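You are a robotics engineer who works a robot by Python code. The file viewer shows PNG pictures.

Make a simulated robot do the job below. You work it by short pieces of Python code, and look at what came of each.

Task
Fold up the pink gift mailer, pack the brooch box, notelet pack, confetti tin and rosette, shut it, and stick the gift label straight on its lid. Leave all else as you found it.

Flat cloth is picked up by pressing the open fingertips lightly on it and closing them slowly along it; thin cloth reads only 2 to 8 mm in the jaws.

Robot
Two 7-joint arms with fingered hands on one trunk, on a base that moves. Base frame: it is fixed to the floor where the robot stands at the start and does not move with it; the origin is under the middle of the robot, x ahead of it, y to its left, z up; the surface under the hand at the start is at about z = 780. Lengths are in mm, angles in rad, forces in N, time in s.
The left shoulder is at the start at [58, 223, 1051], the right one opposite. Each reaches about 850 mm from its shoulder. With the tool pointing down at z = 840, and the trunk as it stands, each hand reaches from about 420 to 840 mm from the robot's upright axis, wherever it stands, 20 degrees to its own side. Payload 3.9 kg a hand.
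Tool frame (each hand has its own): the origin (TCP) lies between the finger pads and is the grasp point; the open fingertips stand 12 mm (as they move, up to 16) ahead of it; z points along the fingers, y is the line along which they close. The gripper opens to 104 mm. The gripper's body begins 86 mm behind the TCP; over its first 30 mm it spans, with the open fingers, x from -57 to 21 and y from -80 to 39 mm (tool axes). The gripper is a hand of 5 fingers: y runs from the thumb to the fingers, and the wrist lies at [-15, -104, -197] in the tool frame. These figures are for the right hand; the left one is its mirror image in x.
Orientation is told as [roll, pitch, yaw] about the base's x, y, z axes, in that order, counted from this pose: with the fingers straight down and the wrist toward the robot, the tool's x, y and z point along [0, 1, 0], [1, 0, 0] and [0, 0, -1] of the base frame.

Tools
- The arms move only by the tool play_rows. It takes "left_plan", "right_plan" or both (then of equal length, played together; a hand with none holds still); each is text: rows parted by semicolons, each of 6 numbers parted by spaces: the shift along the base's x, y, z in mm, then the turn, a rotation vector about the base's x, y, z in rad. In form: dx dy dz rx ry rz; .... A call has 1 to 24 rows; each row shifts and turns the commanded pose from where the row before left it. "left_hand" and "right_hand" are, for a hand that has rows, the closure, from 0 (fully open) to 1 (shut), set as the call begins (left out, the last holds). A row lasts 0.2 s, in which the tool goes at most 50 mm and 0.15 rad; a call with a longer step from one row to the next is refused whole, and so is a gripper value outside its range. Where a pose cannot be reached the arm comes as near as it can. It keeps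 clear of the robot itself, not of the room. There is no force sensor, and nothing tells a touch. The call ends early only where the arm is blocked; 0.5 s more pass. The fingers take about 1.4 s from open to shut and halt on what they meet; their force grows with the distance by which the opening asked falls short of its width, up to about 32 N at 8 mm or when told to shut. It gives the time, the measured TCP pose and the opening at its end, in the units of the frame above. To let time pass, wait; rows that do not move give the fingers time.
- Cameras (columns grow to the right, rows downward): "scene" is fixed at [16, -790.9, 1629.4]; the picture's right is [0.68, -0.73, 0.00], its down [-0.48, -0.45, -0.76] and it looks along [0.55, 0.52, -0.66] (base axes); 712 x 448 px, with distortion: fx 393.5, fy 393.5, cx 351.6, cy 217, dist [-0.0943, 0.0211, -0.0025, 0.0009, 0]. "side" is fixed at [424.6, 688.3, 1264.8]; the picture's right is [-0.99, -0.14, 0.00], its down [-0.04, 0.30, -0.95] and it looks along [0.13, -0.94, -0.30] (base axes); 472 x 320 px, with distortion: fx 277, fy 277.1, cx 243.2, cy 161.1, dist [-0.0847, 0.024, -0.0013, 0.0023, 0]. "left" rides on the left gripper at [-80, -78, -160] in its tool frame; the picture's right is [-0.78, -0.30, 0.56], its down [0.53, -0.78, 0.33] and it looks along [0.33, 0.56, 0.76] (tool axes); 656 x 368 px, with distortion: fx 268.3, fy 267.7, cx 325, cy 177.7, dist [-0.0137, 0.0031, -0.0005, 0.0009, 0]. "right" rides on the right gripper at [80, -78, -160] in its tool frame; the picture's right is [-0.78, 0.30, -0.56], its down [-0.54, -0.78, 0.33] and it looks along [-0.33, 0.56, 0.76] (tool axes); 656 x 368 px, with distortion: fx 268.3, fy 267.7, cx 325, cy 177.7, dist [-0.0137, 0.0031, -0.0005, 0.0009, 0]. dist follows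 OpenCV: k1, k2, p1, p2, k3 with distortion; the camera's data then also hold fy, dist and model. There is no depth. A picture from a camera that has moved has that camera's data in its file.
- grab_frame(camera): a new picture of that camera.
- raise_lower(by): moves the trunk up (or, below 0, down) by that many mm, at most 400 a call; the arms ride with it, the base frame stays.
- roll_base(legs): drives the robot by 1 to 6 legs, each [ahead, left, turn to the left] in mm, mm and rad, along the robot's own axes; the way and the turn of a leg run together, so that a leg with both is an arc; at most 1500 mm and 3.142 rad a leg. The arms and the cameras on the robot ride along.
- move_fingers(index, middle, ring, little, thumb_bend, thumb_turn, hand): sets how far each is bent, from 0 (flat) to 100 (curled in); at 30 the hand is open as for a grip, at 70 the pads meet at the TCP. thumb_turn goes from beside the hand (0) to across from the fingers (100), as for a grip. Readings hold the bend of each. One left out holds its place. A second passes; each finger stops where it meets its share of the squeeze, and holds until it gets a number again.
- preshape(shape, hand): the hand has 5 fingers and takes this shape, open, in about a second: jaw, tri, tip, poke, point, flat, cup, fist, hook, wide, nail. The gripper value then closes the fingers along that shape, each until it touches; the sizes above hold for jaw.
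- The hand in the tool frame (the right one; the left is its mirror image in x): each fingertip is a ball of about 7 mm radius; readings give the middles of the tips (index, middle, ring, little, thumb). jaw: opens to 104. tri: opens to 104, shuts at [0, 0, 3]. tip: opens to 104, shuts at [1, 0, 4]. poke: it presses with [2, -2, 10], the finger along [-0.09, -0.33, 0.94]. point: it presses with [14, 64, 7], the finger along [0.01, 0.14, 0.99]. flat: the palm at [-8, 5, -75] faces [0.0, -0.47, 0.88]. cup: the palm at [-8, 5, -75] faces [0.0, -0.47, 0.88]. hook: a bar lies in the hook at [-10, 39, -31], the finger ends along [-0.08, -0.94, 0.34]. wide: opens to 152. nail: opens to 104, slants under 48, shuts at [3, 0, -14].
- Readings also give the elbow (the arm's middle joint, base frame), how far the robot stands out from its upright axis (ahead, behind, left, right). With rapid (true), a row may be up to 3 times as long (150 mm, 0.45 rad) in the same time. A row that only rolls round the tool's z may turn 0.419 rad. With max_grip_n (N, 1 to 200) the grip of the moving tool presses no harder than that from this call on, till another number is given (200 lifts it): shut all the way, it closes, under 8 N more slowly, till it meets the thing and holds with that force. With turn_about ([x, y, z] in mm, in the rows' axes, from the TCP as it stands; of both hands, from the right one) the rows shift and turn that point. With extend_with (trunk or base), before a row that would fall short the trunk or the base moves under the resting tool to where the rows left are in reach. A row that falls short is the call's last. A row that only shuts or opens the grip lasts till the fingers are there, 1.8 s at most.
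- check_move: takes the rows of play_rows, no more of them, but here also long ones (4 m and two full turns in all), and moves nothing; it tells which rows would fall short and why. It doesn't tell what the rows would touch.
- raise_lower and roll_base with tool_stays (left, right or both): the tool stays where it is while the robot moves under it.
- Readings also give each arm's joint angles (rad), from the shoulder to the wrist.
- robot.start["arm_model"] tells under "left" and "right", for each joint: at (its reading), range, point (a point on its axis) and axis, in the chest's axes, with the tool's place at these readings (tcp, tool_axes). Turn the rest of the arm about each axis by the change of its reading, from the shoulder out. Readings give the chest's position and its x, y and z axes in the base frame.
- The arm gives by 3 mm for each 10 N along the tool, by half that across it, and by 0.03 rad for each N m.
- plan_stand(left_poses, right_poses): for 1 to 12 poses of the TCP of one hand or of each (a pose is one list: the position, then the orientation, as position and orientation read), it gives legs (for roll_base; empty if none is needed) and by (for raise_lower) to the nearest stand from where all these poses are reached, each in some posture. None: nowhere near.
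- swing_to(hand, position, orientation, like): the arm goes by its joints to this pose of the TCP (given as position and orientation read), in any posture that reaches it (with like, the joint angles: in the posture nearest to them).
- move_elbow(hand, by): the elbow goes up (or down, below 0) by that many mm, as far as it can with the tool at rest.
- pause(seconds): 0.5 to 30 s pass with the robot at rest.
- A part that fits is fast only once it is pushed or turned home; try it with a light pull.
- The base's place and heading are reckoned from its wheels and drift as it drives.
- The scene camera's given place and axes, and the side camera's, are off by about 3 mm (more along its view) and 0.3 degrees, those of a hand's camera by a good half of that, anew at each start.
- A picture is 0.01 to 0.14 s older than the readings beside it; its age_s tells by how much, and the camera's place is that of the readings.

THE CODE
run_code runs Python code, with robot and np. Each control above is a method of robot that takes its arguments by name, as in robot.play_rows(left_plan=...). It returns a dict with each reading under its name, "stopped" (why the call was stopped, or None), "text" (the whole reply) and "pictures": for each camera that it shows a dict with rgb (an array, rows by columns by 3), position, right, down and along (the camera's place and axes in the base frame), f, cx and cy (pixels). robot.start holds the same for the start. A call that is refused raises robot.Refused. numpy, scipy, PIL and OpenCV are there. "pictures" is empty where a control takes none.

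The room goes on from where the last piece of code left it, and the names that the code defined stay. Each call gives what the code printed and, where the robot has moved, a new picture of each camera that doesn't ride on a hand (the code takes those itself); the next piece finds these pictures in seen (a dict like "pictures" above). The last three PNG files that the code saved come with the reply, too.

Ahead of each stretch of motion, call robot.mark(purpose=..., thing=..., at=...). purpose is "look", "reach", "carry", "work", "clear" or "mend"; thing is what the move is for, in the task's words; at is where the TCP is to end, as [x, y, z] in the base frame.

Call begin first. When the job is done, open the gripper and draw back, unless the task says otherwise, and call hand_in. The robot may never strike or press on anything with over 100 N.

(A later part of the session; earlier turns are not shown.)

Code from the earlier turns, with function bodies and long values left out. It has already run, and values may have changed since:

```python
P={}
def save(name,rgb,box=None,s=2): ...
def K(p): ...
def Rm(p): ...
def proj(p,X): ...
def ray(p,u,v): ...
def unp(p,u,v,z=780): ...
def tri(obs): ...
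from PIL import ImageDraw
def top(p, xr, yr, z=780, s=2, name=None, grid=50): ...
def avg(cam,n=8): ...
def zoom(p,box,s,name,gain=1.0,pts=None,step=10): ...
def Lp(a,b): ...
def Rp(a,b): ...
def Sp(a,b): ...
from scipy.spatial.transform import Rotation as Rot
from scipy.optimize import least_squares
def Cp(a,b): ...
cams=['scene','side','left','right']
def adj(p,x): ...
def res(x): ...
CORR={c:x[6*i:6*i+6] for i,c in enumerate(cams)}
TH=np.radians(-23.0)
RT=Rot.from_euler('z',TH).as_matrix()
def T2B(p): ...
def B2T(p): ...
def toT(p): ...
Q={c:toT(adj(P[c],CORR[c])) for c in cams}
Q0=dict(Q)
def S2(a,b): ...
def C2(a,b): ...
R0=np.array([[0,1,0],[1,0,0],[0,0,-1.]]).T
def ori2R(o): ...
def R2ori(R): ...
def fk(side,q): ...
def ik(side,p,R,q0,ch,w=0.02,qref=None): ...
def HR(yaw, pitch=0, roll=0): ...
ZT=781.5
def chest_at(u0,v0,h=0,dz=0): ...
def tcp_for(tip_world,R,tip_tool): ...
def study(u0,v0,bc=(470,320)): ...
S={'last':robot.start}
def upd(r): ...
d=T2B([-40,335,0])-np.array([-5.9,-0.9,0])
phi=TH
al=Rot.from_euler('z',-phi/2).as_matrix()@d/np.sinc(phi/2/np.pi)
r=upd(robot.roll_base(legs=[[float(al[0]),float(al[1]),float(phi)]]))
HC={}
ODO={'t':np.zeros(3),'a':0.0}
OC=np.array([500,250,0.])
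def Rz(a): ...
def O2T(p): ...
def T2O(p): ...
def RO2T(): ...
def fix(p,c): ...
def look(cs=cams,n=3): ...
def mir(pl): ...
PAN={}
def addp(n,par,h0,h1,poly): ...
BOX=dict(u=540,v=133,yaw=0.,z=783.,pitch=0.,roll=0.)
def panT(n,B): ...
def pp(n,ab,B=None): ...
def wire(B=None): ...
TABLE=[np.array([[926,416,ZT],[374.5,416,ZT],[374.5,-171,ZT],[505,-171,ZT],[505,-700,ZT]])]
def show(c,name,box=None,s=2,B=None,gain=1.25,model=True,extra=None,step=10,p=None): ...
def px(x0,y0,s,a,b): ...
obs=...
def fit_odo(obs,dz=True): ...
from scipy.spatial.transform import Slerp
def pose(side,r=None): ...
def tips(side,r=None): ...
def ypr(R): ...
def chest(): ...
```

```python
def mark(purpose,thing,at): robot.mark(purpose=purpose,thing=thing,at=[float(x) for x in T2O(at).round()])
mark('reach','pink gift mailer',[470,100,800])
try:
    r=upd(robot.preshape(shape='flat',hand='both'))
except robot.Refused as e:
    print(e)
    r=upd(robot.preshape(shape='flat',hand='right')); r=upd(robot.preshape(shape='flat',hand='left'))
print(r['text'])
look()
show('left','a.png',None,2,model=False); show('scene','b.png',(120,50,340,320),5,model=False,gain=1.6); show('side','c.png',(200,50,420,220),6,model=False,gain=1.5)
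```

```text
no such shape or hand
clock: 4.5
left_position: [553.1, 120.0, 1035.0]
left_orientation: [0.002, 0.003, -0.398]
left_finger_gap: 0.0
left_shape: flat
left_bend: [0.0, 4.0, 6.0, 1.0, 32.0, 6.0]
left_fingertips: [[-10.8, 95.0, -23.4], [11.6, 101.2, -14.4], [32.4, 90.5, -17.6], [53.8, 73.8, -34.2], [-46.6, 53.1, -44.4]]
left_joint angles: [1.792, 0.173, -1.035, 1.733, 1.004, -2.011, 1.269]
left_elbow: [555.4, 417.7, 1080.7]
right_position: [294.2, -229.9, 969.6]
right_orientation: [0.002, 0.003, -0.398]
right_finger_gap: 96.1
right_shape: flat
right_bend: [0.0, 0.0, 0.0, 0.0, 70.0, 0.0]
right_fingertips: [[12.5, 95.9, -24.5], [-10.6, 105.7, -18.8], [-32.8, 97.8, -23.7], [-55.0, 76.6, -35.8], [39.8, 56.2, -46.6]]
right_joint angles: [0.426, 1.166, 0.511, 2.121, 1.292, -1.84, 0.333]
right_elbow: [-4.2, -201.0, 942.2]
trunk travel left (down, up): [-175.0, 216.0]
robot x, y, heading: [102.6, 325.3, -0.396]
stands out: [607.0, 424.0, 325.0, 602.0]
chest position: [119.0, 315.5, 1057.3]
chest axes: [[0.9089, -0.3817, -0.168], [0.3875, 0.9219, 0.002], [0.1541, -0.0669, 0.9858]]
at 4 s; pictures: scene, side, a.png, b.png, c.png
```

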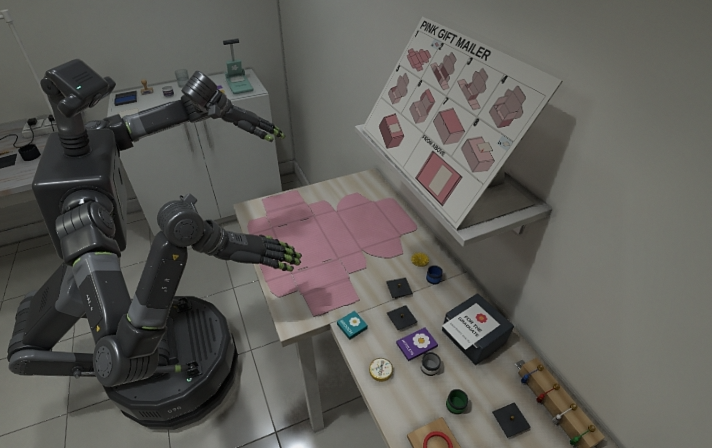

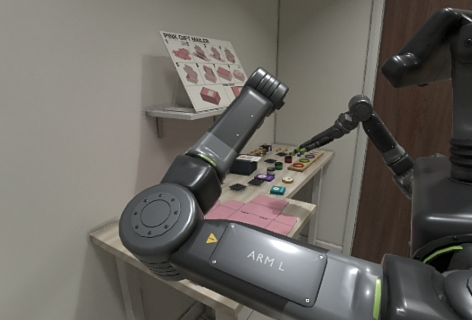

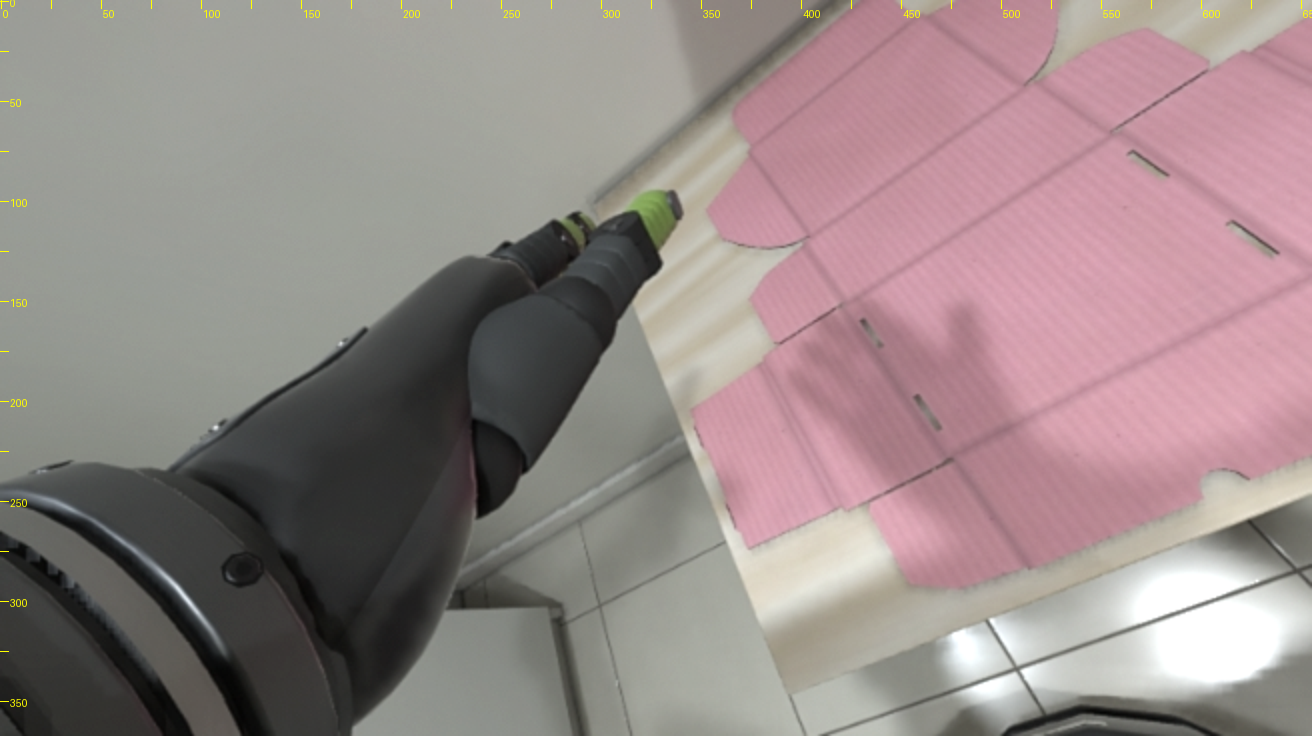

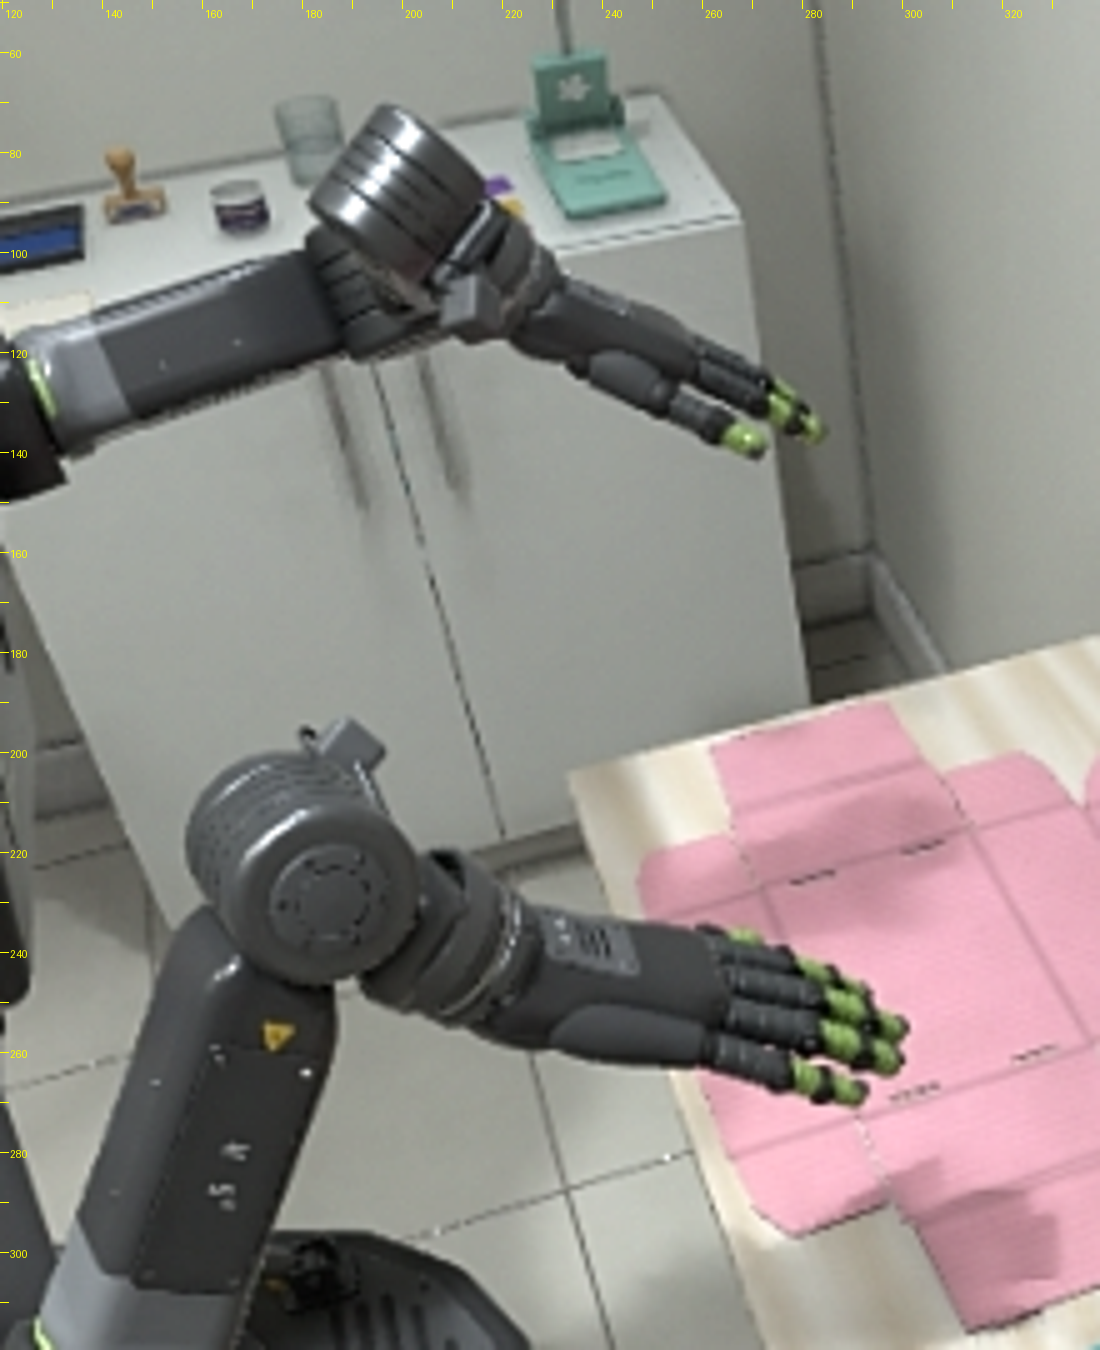

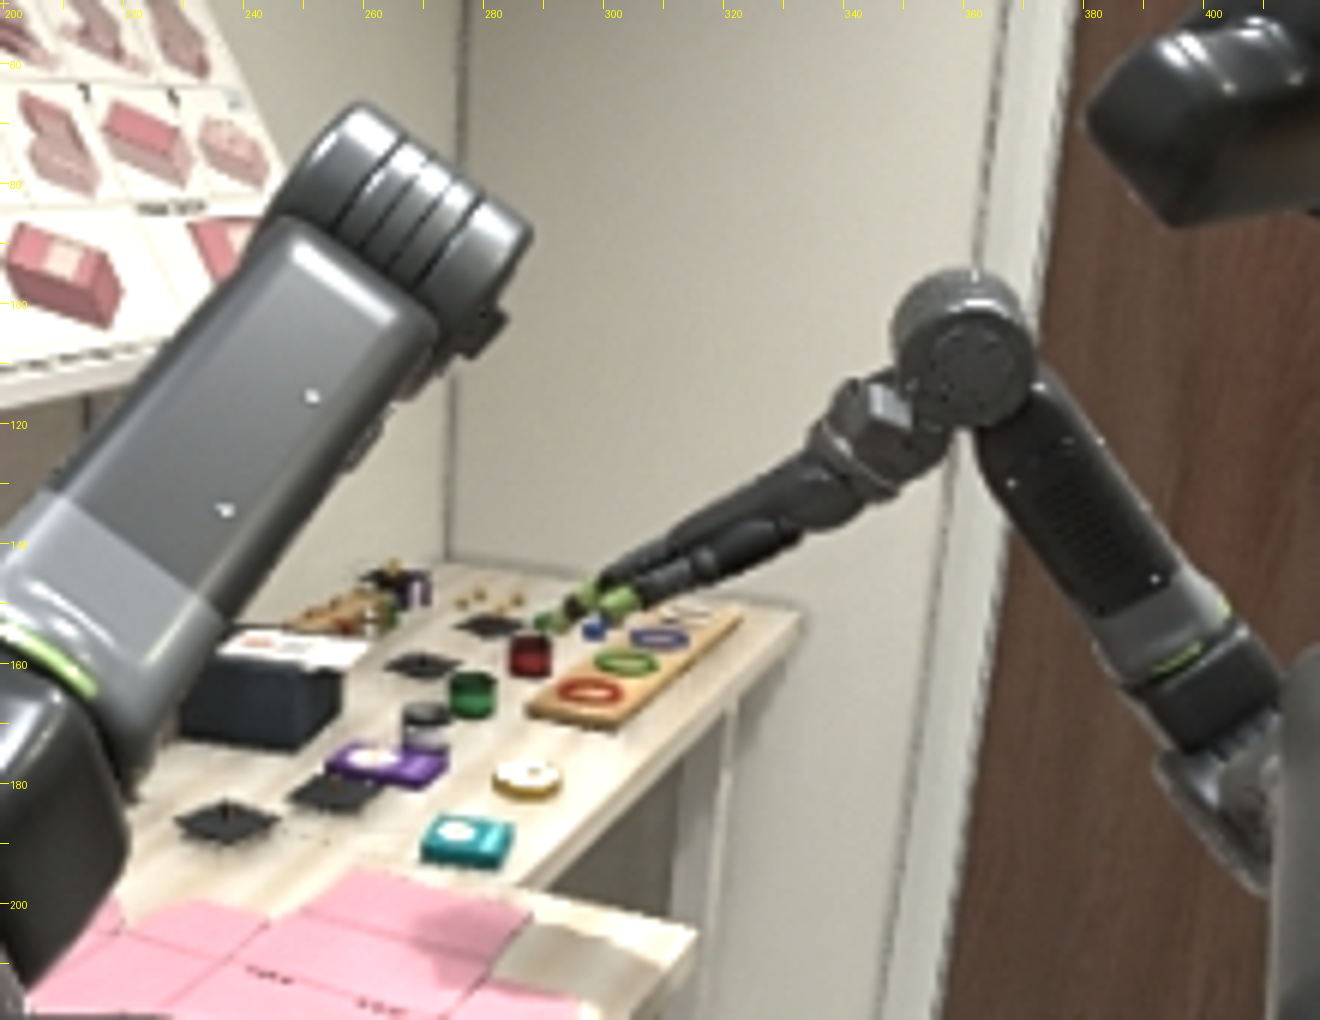

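```python
CMD={s:pose(s) for s in ['left','right']}
def rang(A,B): return np.linalg.norm(Rot.from_matrix(B@A.T).as_rotvec())
def seg(side,wps,tip=(0,0,0),step=35,rstep=0.125,start=None,n=None,smooth=0):
    """wps: list of (position of the tool point `tip`, R) in T; returns dense TCP poses"""
    tip=np.array(tip,float); p0,Ra=start or CMD[side]
    Ps=[p0+Ra@tip]+[np.array(w[0],float) for w in wps]; Rs=[Ra]+[w[1] for w in wps]
    cost=[max(np.linalg.norm(Ps[i+1]-Ps[i])/step,np.linalg.norm(Ps[i+1]-Rs[i+1]@tip-Ps[i]+Rs[i]@tip)/46,rang(Rs[i],Rs[i+1])/rstep,1e-3) for i in range(len(wps))]
    c=np.r_[0,np.cumsum(cost)]; N=max(n or 0,int(np.ceil(c[-1]-1e-6)),1)
    sl=Slerp(c,Rot.from_matrix(Rs)); Ps=np.array(Ps); out=[]
    for k in range(1,N+1):
        t=min(c[-1]*k/N,c[-1]); R=sl(t).as_matrix()
        w=min(smooth,t,c[-1]-t); ts=np.linspace(t-w,t+w,9)
        p=np.array([np.interp(ts,c,Ps[:,j]).mean() for j in range(3)])
        out.append((p-R@tip,R))
    return out
def rows_of(side,ps,start=None):
    p0,Ra=start or CMD[side]; M=RO2T().T; rows=[]
    for p,R in ps:
        rows.append(np.r_[M@(p-p0),M@Rot.from_matrix(R@Ra.T).as_rotvec()]); p0,Ra=p,R
    return rows
def txt(rows): return '; '.join(' '.join(['%.2f'%v for v in r[:3]]+['%.5f'%v for v in r[3:]]) for r in rows)
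def pad(L,R):
    n=max(len(L or []),len(R or []))
    f=lambda X:(X+[X[-1]]*(n-len(X))) if X else None
    return f(L),f(R),n
def check(L=None,R=None):
    L,R,n=pad(L,R); kw={}
    k=int(np.ceil(n/24)); idx=sorted(set(list(range(k-1,n,k))+[n-1]))[-24:]
    if L: kw['left_plan']=txt(rows_of('left',[L[i] for i in idx]))
    if R: kw['right_plan']=txt(rows_of('right',[R[i] for i in idx]))
    t=robot.check_move(**kw)['text']; print(t); return t
def status(sides=('left','right')):
    for s in sides:
        p,R=pose(s); pc,Rc=CMD[s]
        print(s,'tcp',p.round(1),ypr(R),'err',(p-pc).round(1),np.degrees(Rot.from_matrix(R@Rc.T).as_rotvec()).round(1),'q',np.round(S['last'][s+'_joint angles'],2),'gap',S['last'][s+'_finger_gap'],'bend',S['last'][s+'_bend'])
        print('   tips',tips(s).round(1).tolist())
def play(L=None,R=None,quiet=False,**kw):
    L,R,n=pad(L,R); ok=True
    k=int(np.ceil(n/24)); m=int(np.ceil(n/k))
    for i in range(0,n,m):
        a=dict(kw)
        if L: a['left_plan']=txt(rows_of('left',L[i:i+m]))
        if R: a['right_plan']=txt(rows_of('right',R[i:i+m]))
        r=upd(robot.play_rows(**a))
        if L: CMD['left']=L[i:i+m][-1]
        if R: CMD['right']=R[i:i+m][-1]
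        if r.get('stopped'):
            print(r['text']); ok=False; break
    if not quiet: status()
    return ok
def simik(side,ps,every=3):
    q=np.array(S['last'][side+'_joint angles']); ch=chest()
    for i,(p,R) in enumerate(ps):
        q,e,er=ik(side,p,R,q,ch,w=0.01)
        if i%every==0 or i==len(ps)-1:
            J=fk(side,q)[2]; print(i,q.round(2),round(e,1),'elbow',(ch[0]+ch[1]@J[3]).round(0),'wrist',(ch[0]+ch[1]@J[5]).round(0))
MID_R=np.array([-10.6,105.7,-18.8]); IDX_L=np.array([-12.5,95.9,-24.5]); MID_L=MID_R*[-1,1,1]; IDX_R=IDX_L*[-1,1,1]
FLAT_R=np.array(S['last']['right_fingertips'])
for roll in (0,5,9,-9): print(roll,((FLAT_R-MID_R)@HR(35,8,roll).T)[:,2].round(1))
RH=HR(35,8,9)
Rp_=seg('right',[((545,120,ZT+60),RH),((565,143,ZT+14),RH)],MID_R,smooth=1.5)
Lp_=seg('left',[((580,480,900),HR(-70,22)),((565,455,790),HR(-82,30)),((561,443,ZT-24),HR(-82,30))],IDX_L,smooth=1.5)
print(len(Rp_),len(Lp_)); simik('right',Rp_); simik('left',Lp_); check(Lp_,Rp_)
```

```text
0 [ 4.3  0.   3.8 12.8 20.6]
5 [ 6.3  0.   1.8  8.9 24.9]
9 [ 7.8  0.   0.3  5.7 28.1]
-9 [ 0.6  0.   7.1 19.5 12.5]
10 15
0 [ 0.41  1.12  0.46  2.13  1.28 -1.78  0.29] 0.0 elbow [  70. -184.  924.] wrist [ 260. -108. 1147.]
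3 [ 0.42  0.98  0.28  2.13  1.26 -1.61  0.16] 0.0 elbow [  83. -161.  884.] wrist [ 296.  -83. 1084.]
6 [ 0.48  0.82  0.06  2.03  1.22 -1.47 -0.05] 0.0 elbow [ 106. -127.  846.] wrist [ 346.  -55. 1018.]
9 [ 0.51  0.66 -0.13  1.86  1.12 -1.33 -0.22] 0.0 elbow [126. -85. 813.] wrist [393. -17. 940.]
0 [ 1.72  0.3  -1.02  1.85  1.   -1.9   1.16] 0.0 elbow [ 342.  639. 1055.] wrist [ 358.  379. 1210.]
3 [ 1.46  0.66 -0.91  2.    1.05 -1.48  0.71] 0.0 elbow [285. 748. 988.] wrist [ 382.  504. 1140.]
6 [ 1.2   0.87 -0.79  1.84  1.38 -1.09 -0.  ] 0.0 elbow [223. 801. 950.] wrist [ 433.  617. 1068.]
9 [ 1.07  0.8  -0.65  1.42  1.79 -1.16 -0.86] 0.0 elbow [222. 785. 917.] wrist [503. 705. 995.]
12 [ 1.02  0.6  -0.61  1.    1.93 -1.32 -1.4 ] 0.0 elbow [243. 736. 881.] wrist [546. 720. 881.]
14 [ 1.    0.48 -0.62  0.76  1.95 -1.36 -1.64] 0.0 elbow [255. 699. 864.] wrist [552. 704. 807.]
every row is in reach
left fingertips at the last pose, as now bent (base frame): [[695.0, 195.0, 757.0], [714.0, 180.0, 752.0], [736.0, 185.0, 750.0], [763.0, 201.0, 756.0], [672.0, 250.0, 755.0]]
right fingertips at the last pose, as now bent (base frame): [[566.0, -65.0, 806.0], [582.0, -83.0, 798.0], [579.0, -107.0, 798.0], [562.0, -135.0, 804.0], [519.0, -50.0, 826.0]]
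at 4 s; pictures: scene, side
```

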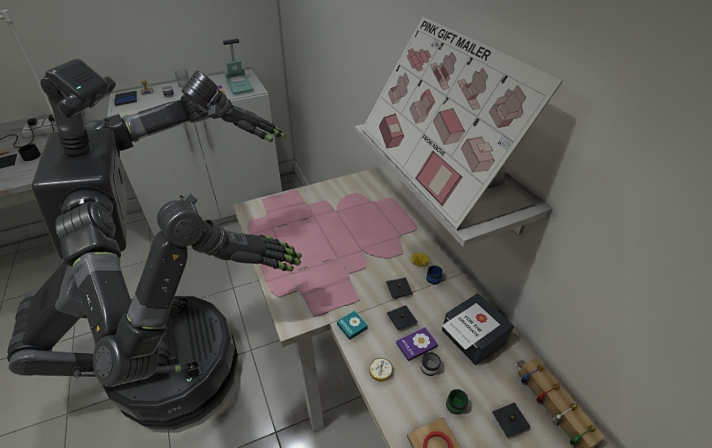

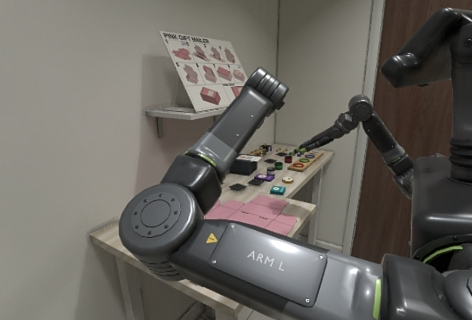

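```python
mark('reach','pink gift mailer',Lp_[-1][0])
r=upd(robot.move_fingers(hand='left',index=0,middle=0,ring=100,little=100,thumb_bend=100,thumb_turn=97))
print(r['left_bend'],r['left_fingertips'])
mark('reach','pink gift mailer',Rp_[-1][0])
Rp_=seg('right',[((545,120,ZT+60),RH),((565,143,ZT+14),RH)],MID_R,smooth=1.5,n=15)
play(Lp_,Rp_)
print(S['last']['left_fingertips'])
look()
show('left','a.png',None,2); show('right','b.png',None,2); show('scene','c.png',(140,100,440,360),5,gain=1.5)
```

```text
[0.0, 1.0, 79.0, 76.0, 100.0, 35.0] [[-12.2, 95.8, -24.8], [10.2, 106.6, -20.2], [25.2, -14.0, -14.2], [40.3, -4.2, -20.0], [-32.2, 37.9, -41.9]]
left tcp [564.8 518.7 690.5] [-82.   30.3  -0.2] err [1.3 3.8 2.2] [-0.3  0.1 -0.1] q [ 1.01  0.5  -0.68  0.78  2.01 -1.34 -1.64] gap 49.8 bend [0.0, 0.0, 100.0, 100.0, 100.0, 19.0]
   tips [[563.8, 447.7, 761.1], [586.4, 439.0, 761.6], [584.0, 561.2, 739.4], [597.0, 566.7, 743.2], [532.4, 502.7, 746.5]]
right tcp [472.4  95.6 768.2] [35.1  8.   8.9] err [-1.1  0.4  4.2] [-0.1 -0.   0.1] q [ 0.53  0.74 -0.19  1.88  1.16 -1.27 -0.18] gap 96.1 bend [0.0, 0.0, 0.0, 0.0, 70.0, 0.0]
   tips [[543.5, 153.9, 808.4], [563.8, 143.5, 799.6], [570.3, 120.4, 799.9], [565.8, 88.1, 805.4], [493.5, 149.8, 827.7]]
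[[-10.9, 96.1, -25.6], [10.2, 106.6, -20.2], [24.7, -9.4, -62.2], [38.3, -10.7, -67.4], [-34.4, 38.0, -42.6]]
at 11 s; pictures: scene, side, a.png, b.png, c.png
```

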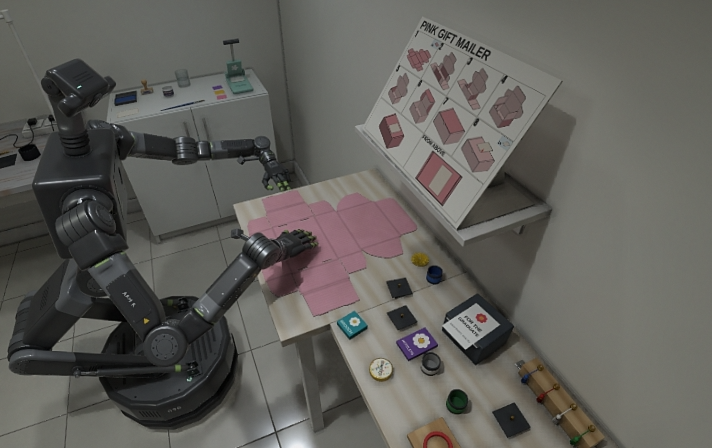

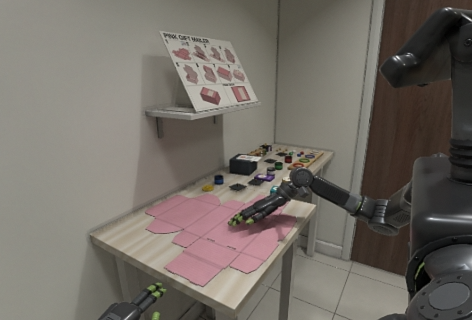

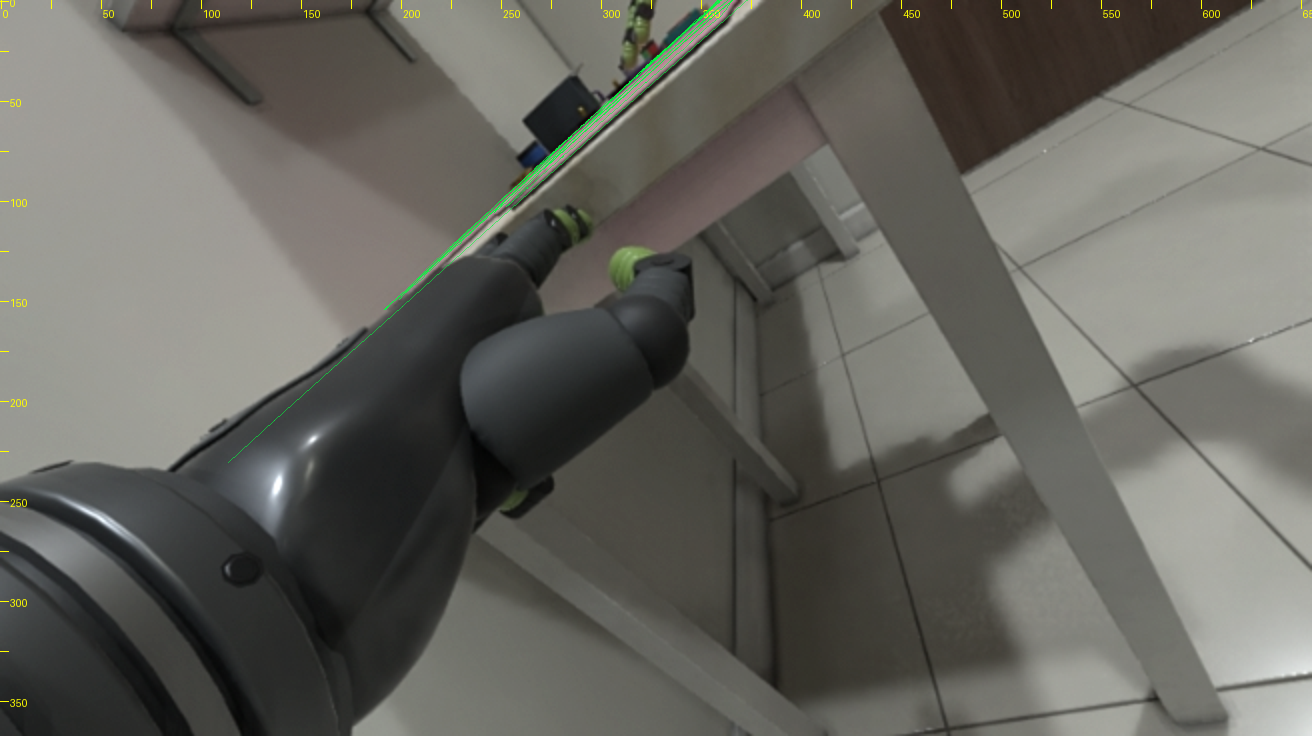

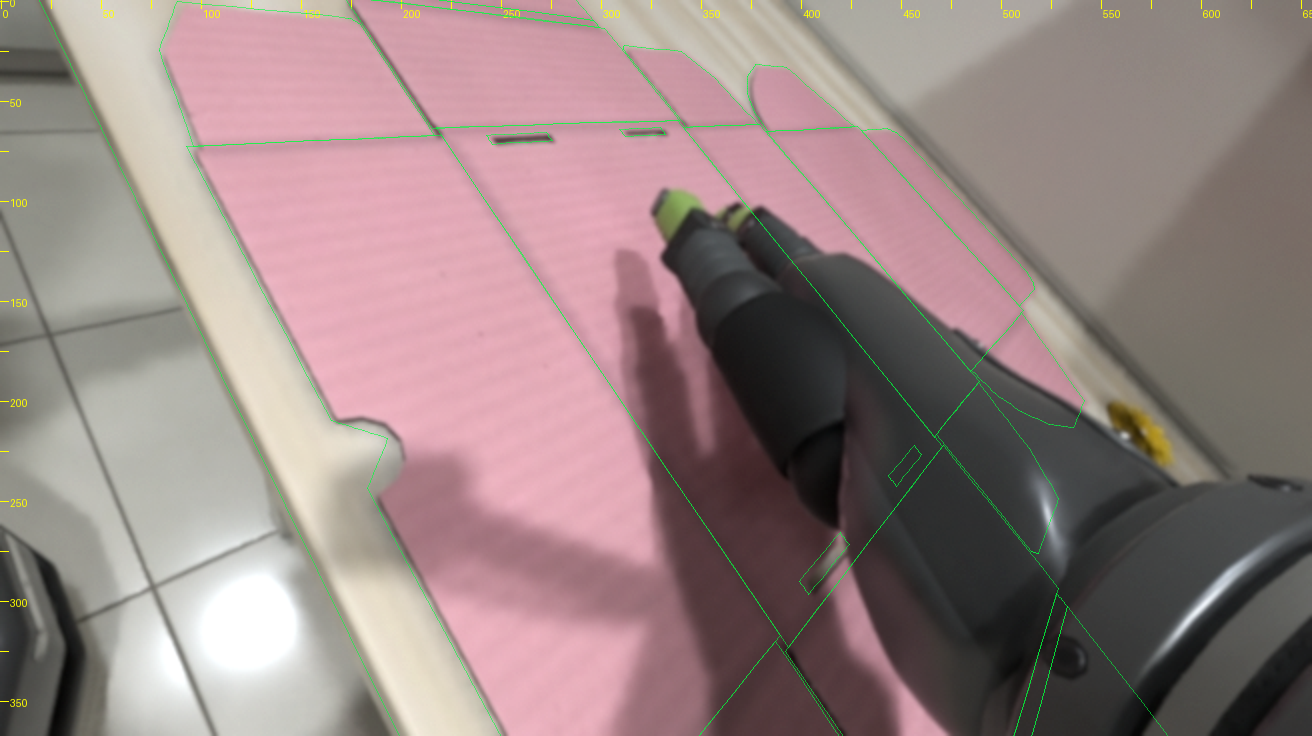

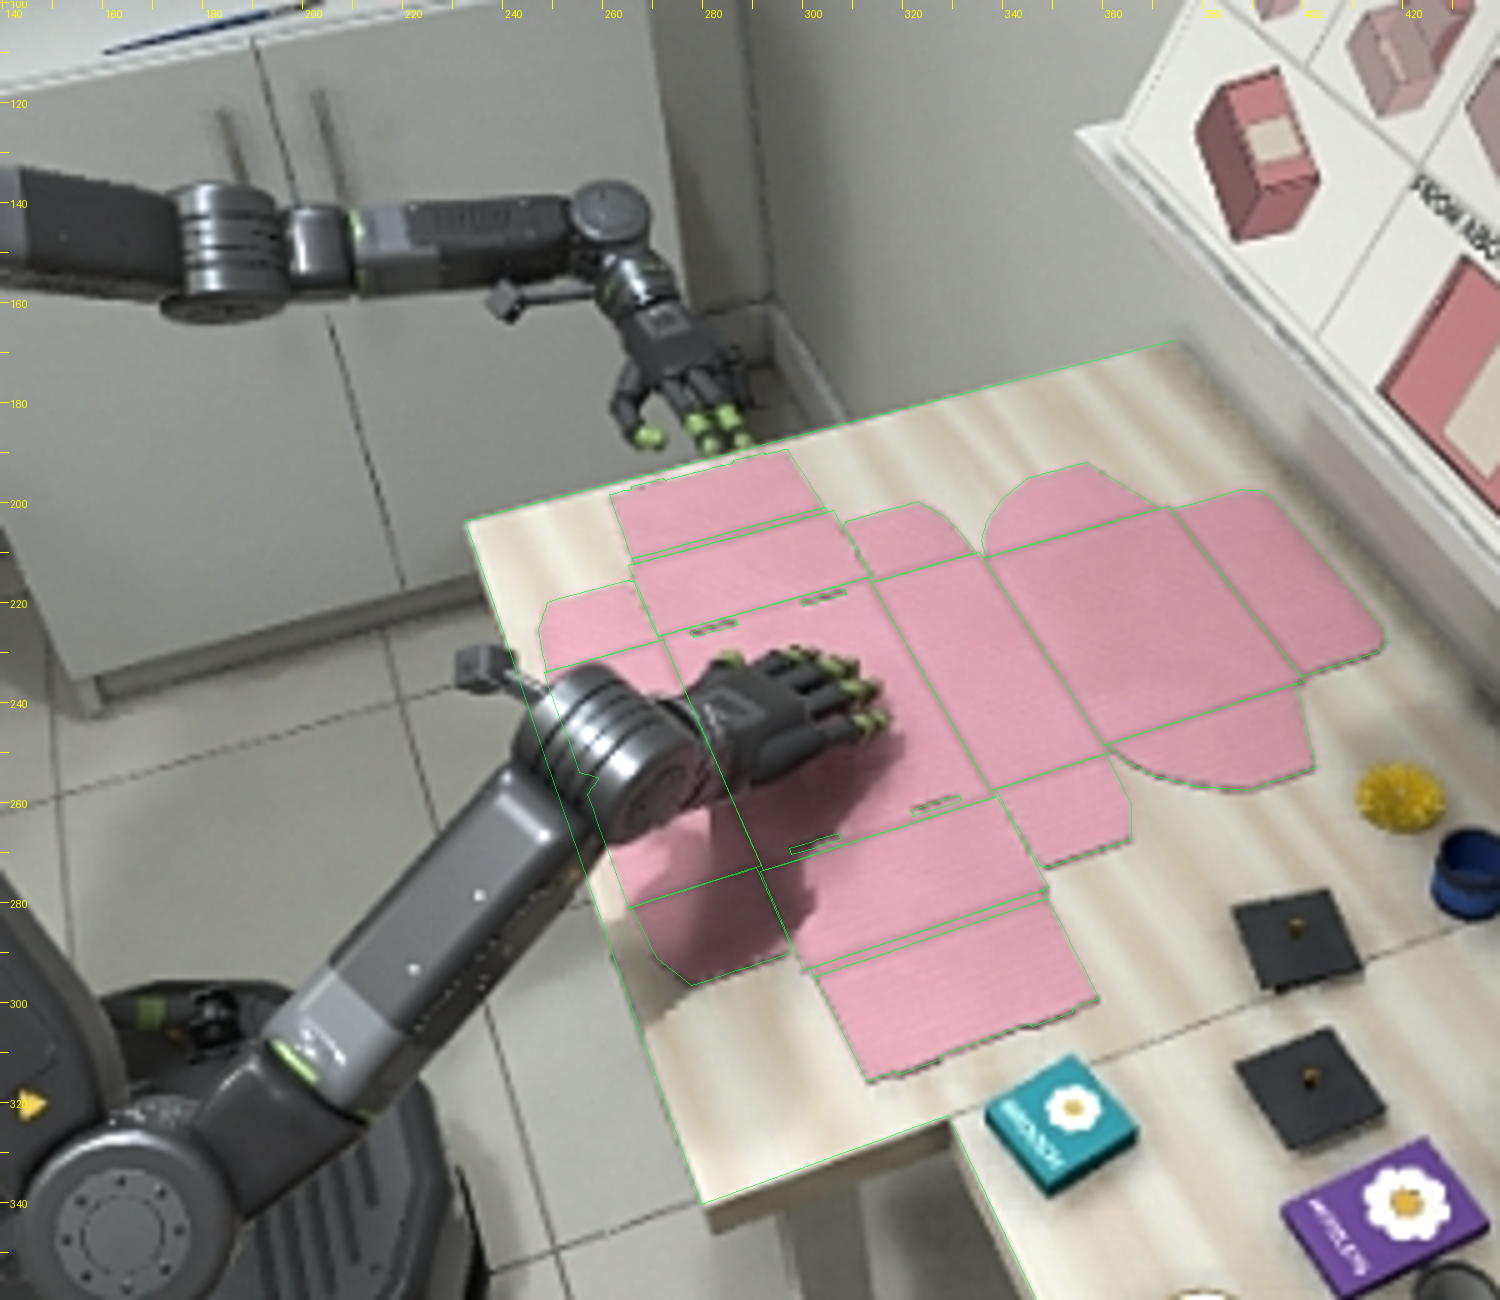

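```python
print(S['last']['text'])
r=robot.grab_frame(camera='side'); print(r.keys()); print(r['text'])
show('side','a.png',(80,170,330,320),6,gain=1.5,model=False)
```

```text
clock: 10.8
left_position: [725.5, 262.5, 690.5]
left_orientation: [-0.003, -0.528, -1.824]
left_finger_gap: 49.8
left_shape: fingers
left_bend: [0.0, 0.0, 100.0, 100.0, 100.0, 19.0]
left_fingertips: [[-10.9, 96.1, -25.6], [10.2, 106.6, -20.2], [24.7, -9.4, -62.2], [38.3, -10.7, -67.4], [-34.4, 38.0, -42.6]]
left_joint angles: [1.011, 0.504, -0.677, 0.778, 2.007, -1.344, -1.635]
left_elbow: [511.6, 557.9, 870.4]
right_position: [478.3, -93.0, 768.2]
right_orientation: [0.155, -0.139, 0.22]
right_finger_gap: 96.1
right_shape: flat
right_bend: [0.0, 0.0, 0.0, 0.0, 70.0, 0.0]
right_fingertips: [[10.9, 96.4, -25.7], [-10.6, 105.7, -18.8], [-32.8, 97.8, -23.7], [-55.0, 76.6, -35.8], [39.8, 56.2, -46.6]]
right_joint angles: [0.527, 0.737, -0.19, 1.876, 1.161, -1.269, -0.175]
right_elbow: [82.9, -143.3, 826.7]
left joints allow a turn about the tool's z of: [0.349, -0.873]
right joints allow a turn about the tool's z of: [1.571, -2.967]
trunk travel left (down, up): [-175.0, 216.0]
robot x, y, heading: [102.6, 325.3, -0.396]
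stands out: [656.0, 423.0, 446.0, 517.0]
chest position: [120.8, 317.0, 1057.0]
chest axes: [[0.9087, -0.3819, -0.1683], [0.3875, 0.9219, 0.0002], [0.1551, -0.0654, 0.9857]]
dict_keys(['stopped', 'text', 'taken', 'pictures'])
taken
at 11 s; pictures: a.png
```

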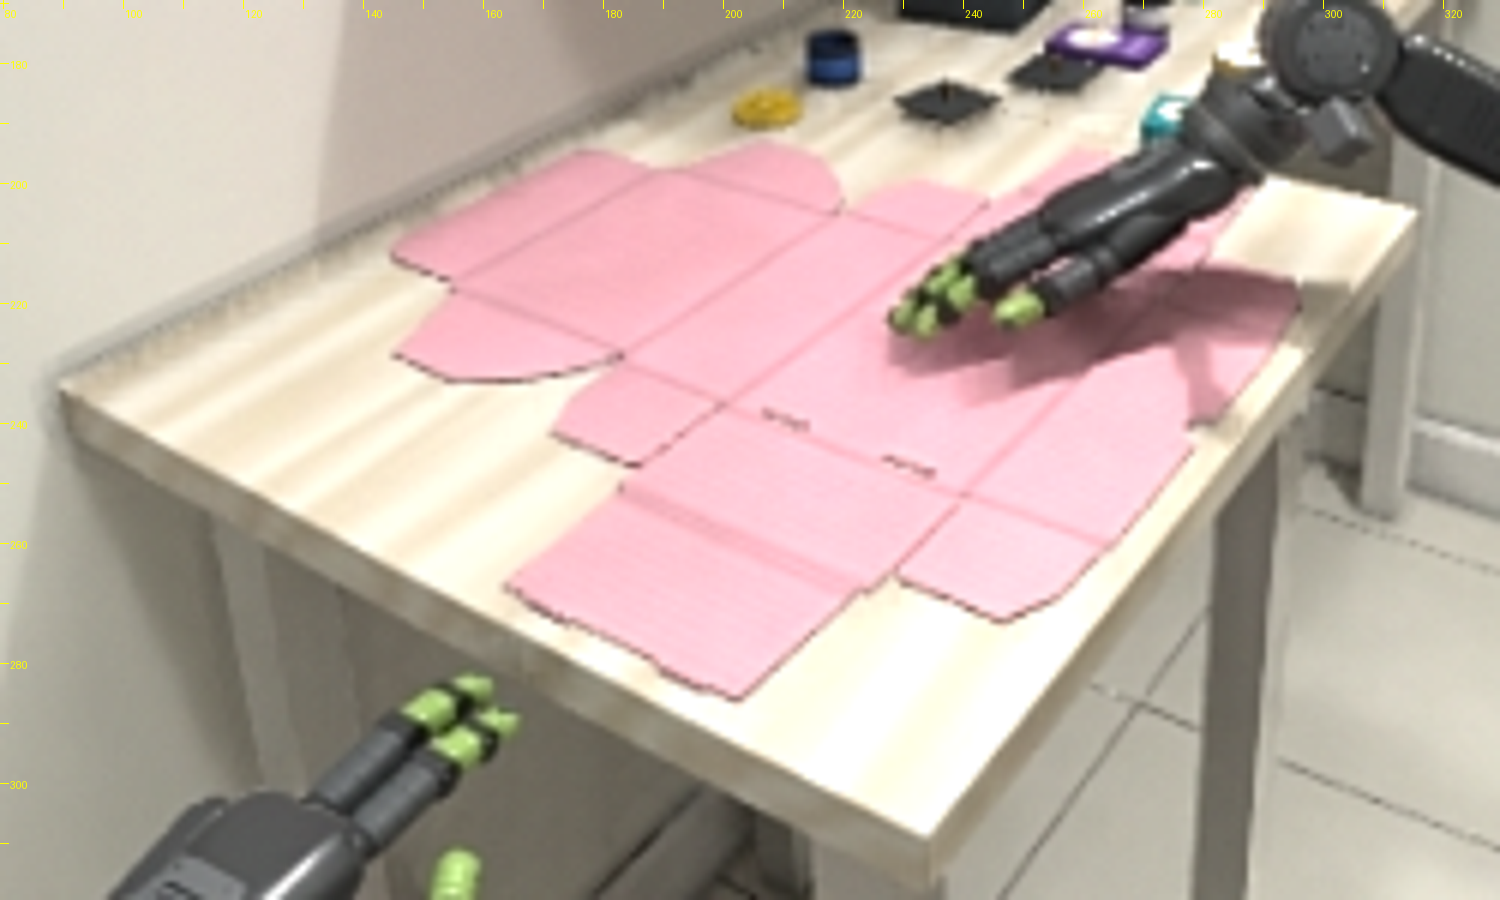

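```python
mark('reach','pink gift mailer',CMD['left'][0])
r=upd(robot.move_fingers(hand='left',thumb_bend=30,thumb_turn=97))
print(r['left_bend'],r['left_fingertips']); status()
def shift(side,d,step=8,n=None,start=None):
    p,R=start or CMD[side]; return seg(side,[(p+np.array(d,float),R)],step=step,n=n,start=start)
mark('reach','pink gift mailer',CMD['right'][0]-[0,0,15])
play(R=shift('right',(0,0,-15),step=5))
print(S['last']['left_bend'],S['last']['left_fingertips'])
```

```text
[0.0, 0.0, 100.0, 100.0, 33.0, 55.0] [[-10.9, 96.1, -25.6], [10.2, 106.6, -20.2], [24.7, -9.4, -62.2], [38.3, -10.7, -67.4], [-66.9, -55.7, -18.4]]
left tcp [564.8 518.9 690.5] [-82.   30.3  -0.2] err [1.3 4.  2.2] [-0.3  0.1 -0.1] q [ 1.01  0.5  -0.68  0.78  2.01 -1.34 -1.64] gap 147.4 bend [0.0, 0.0, 100.0, 100.0, 33.0, 55.0]
   tips [[563.8, 448.0, 761.1], [586.4, 439.2, 761.6], [584.0, 561.4, 739.4], [597.0, 567.0, 743.2], [490.7, 566.5, 678.5]]
right tcp [472.3  95.5 768.1] [35.1  7.8  8.9] err [-1.2  0.2  4.1] [-0.2  0.1  0.1] q [ 0.53  0.74 -0.19  1.88  1.16 -1.27 -0.18] gap 96.1 bend [0.0, 0.0, 0.0, 0.0, 70.0, 0.0]
   tips [[543.5, 153.9, 808.1], [563.8, 143.4, 799.3], [570.3, 120.3, 799.6], [565.8, 88.0, 805.2], [493.6, 149.7, 827.5]]
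left tcp [564.7 518.1 690.5] [-82.   30.3  -0.2] err [1.2 3.2 2.2] [-0.3  0.1 -0.1] q [ 1.01  0.5  -0.68  0.78  2.01 -1.34 -1.64] gap 143.4 bend [0.0, 0.0, 100.0, 100.0, 30.0, 94.0]
   tips [[563.7, 447.2, 761.1], [586.3, 438.4, 761.6], [583.9, 560.6, 739.4], [596.9, 566.2, 743.2], [552.6, 567.5, 658.9]]
right tcp [473.3  95.6 754.2] [35.2  8.6  8.7] err [-0.2  0.3  5.2] [ 0.1 -0.7  0.1] q [ 0.5   0.73 -0.19  1.86  1.15 -1.23 -0.21] gap 96.1 bend [0.0, 0.0, 0.0, 0.0, 70.0, 0.0]
   tips [[543.9, 153.8, 795.4], [566.0, 145.0, 789.3], [571.6, 121.6, 789.7], [566.3, 88.0, 792.4], [493.8, 149.5, 814.1]]
[0.0, 0.0, 100.0, 100.0, 30.0, 94.0] [[-10.9, 96.1, -25.6], [10.2, 106.6, -20.2], [24.7, -9.4, -62.2], [38.3, -10.7, -67.4], [-5.2, -59.6, 1.8]]
at 13 s; pictures: scene, side
```

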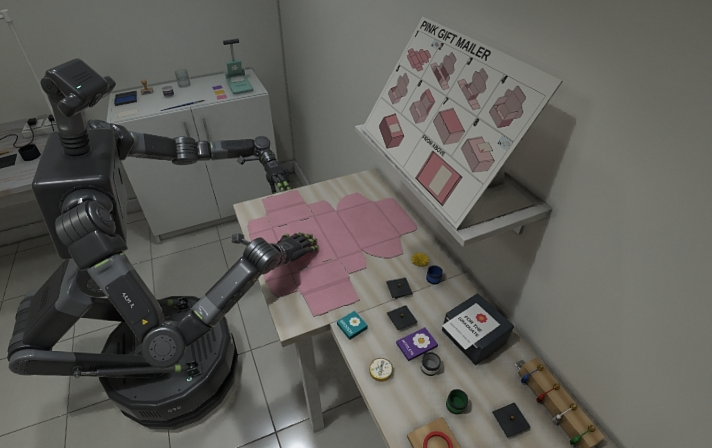

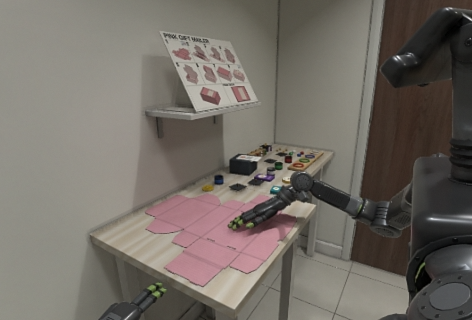

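```python
def ease(side,d,n,start=None):
    p,R=start or CMD[side]; d=np.array(d,float)
    return [(p+d*(0.5-0.5*np.cos(np.pi*k/n)),R) for k in range(1,n+1)]
a=shift('right',(0,0,-4),n=1)
b=ease('right',(-112,212,0),14,start=a[-1])
mark('work','pink gift mailer',b[-1][0])
play(R=a+b)
BOX.update(u=428,v=345)
look()
show('left','a.png',None,2); show('right','b.png',None,2); show('scene','c.png',(140,100,440,360),5,gain=1.5)
```

```text
left tcp [564.8 518.1 690.7] [-82.   30.3  -0.2] err [1.3 3.3 2.4] [-0.3  0.1 -0.1] q [ 1.01  0.5  -0.68  0.78  2.   -1.34 -1.64] gap 143.5 bend [0.0, 0.0, 100.0, 100.0, 30.0, 94.0]
   tips [[563.8, 447.2, 761.3], [586.4, 438.4, 761.8], [584.0, 560.6, 739.6], [597.0, 566.2, 743.4], [552.6, 567.5, 659.1]]
right tcp [363.4 307.5 752.1] [34.4  9.9  8.7] err [1.9 0.2 7.1] [ 0.9 -1.7 -0.6] q [ 0.41  0.38 -0.59  2.31  0.47 -1.4   0.32] gap 96.1 bend [0.0, 0.0, 1.0, 0.0, 70.0, 0.0]
   tips [[434.0, 364.2, 795.3], [454.8, 353.4, 787.3], [459.4, 330.5, 787.2], [455.6, 298.1, 791.9], [383.4, 360.3, 813.1]]
at 17 s; pictures: scene, side, a.png, b.png, c.png
```

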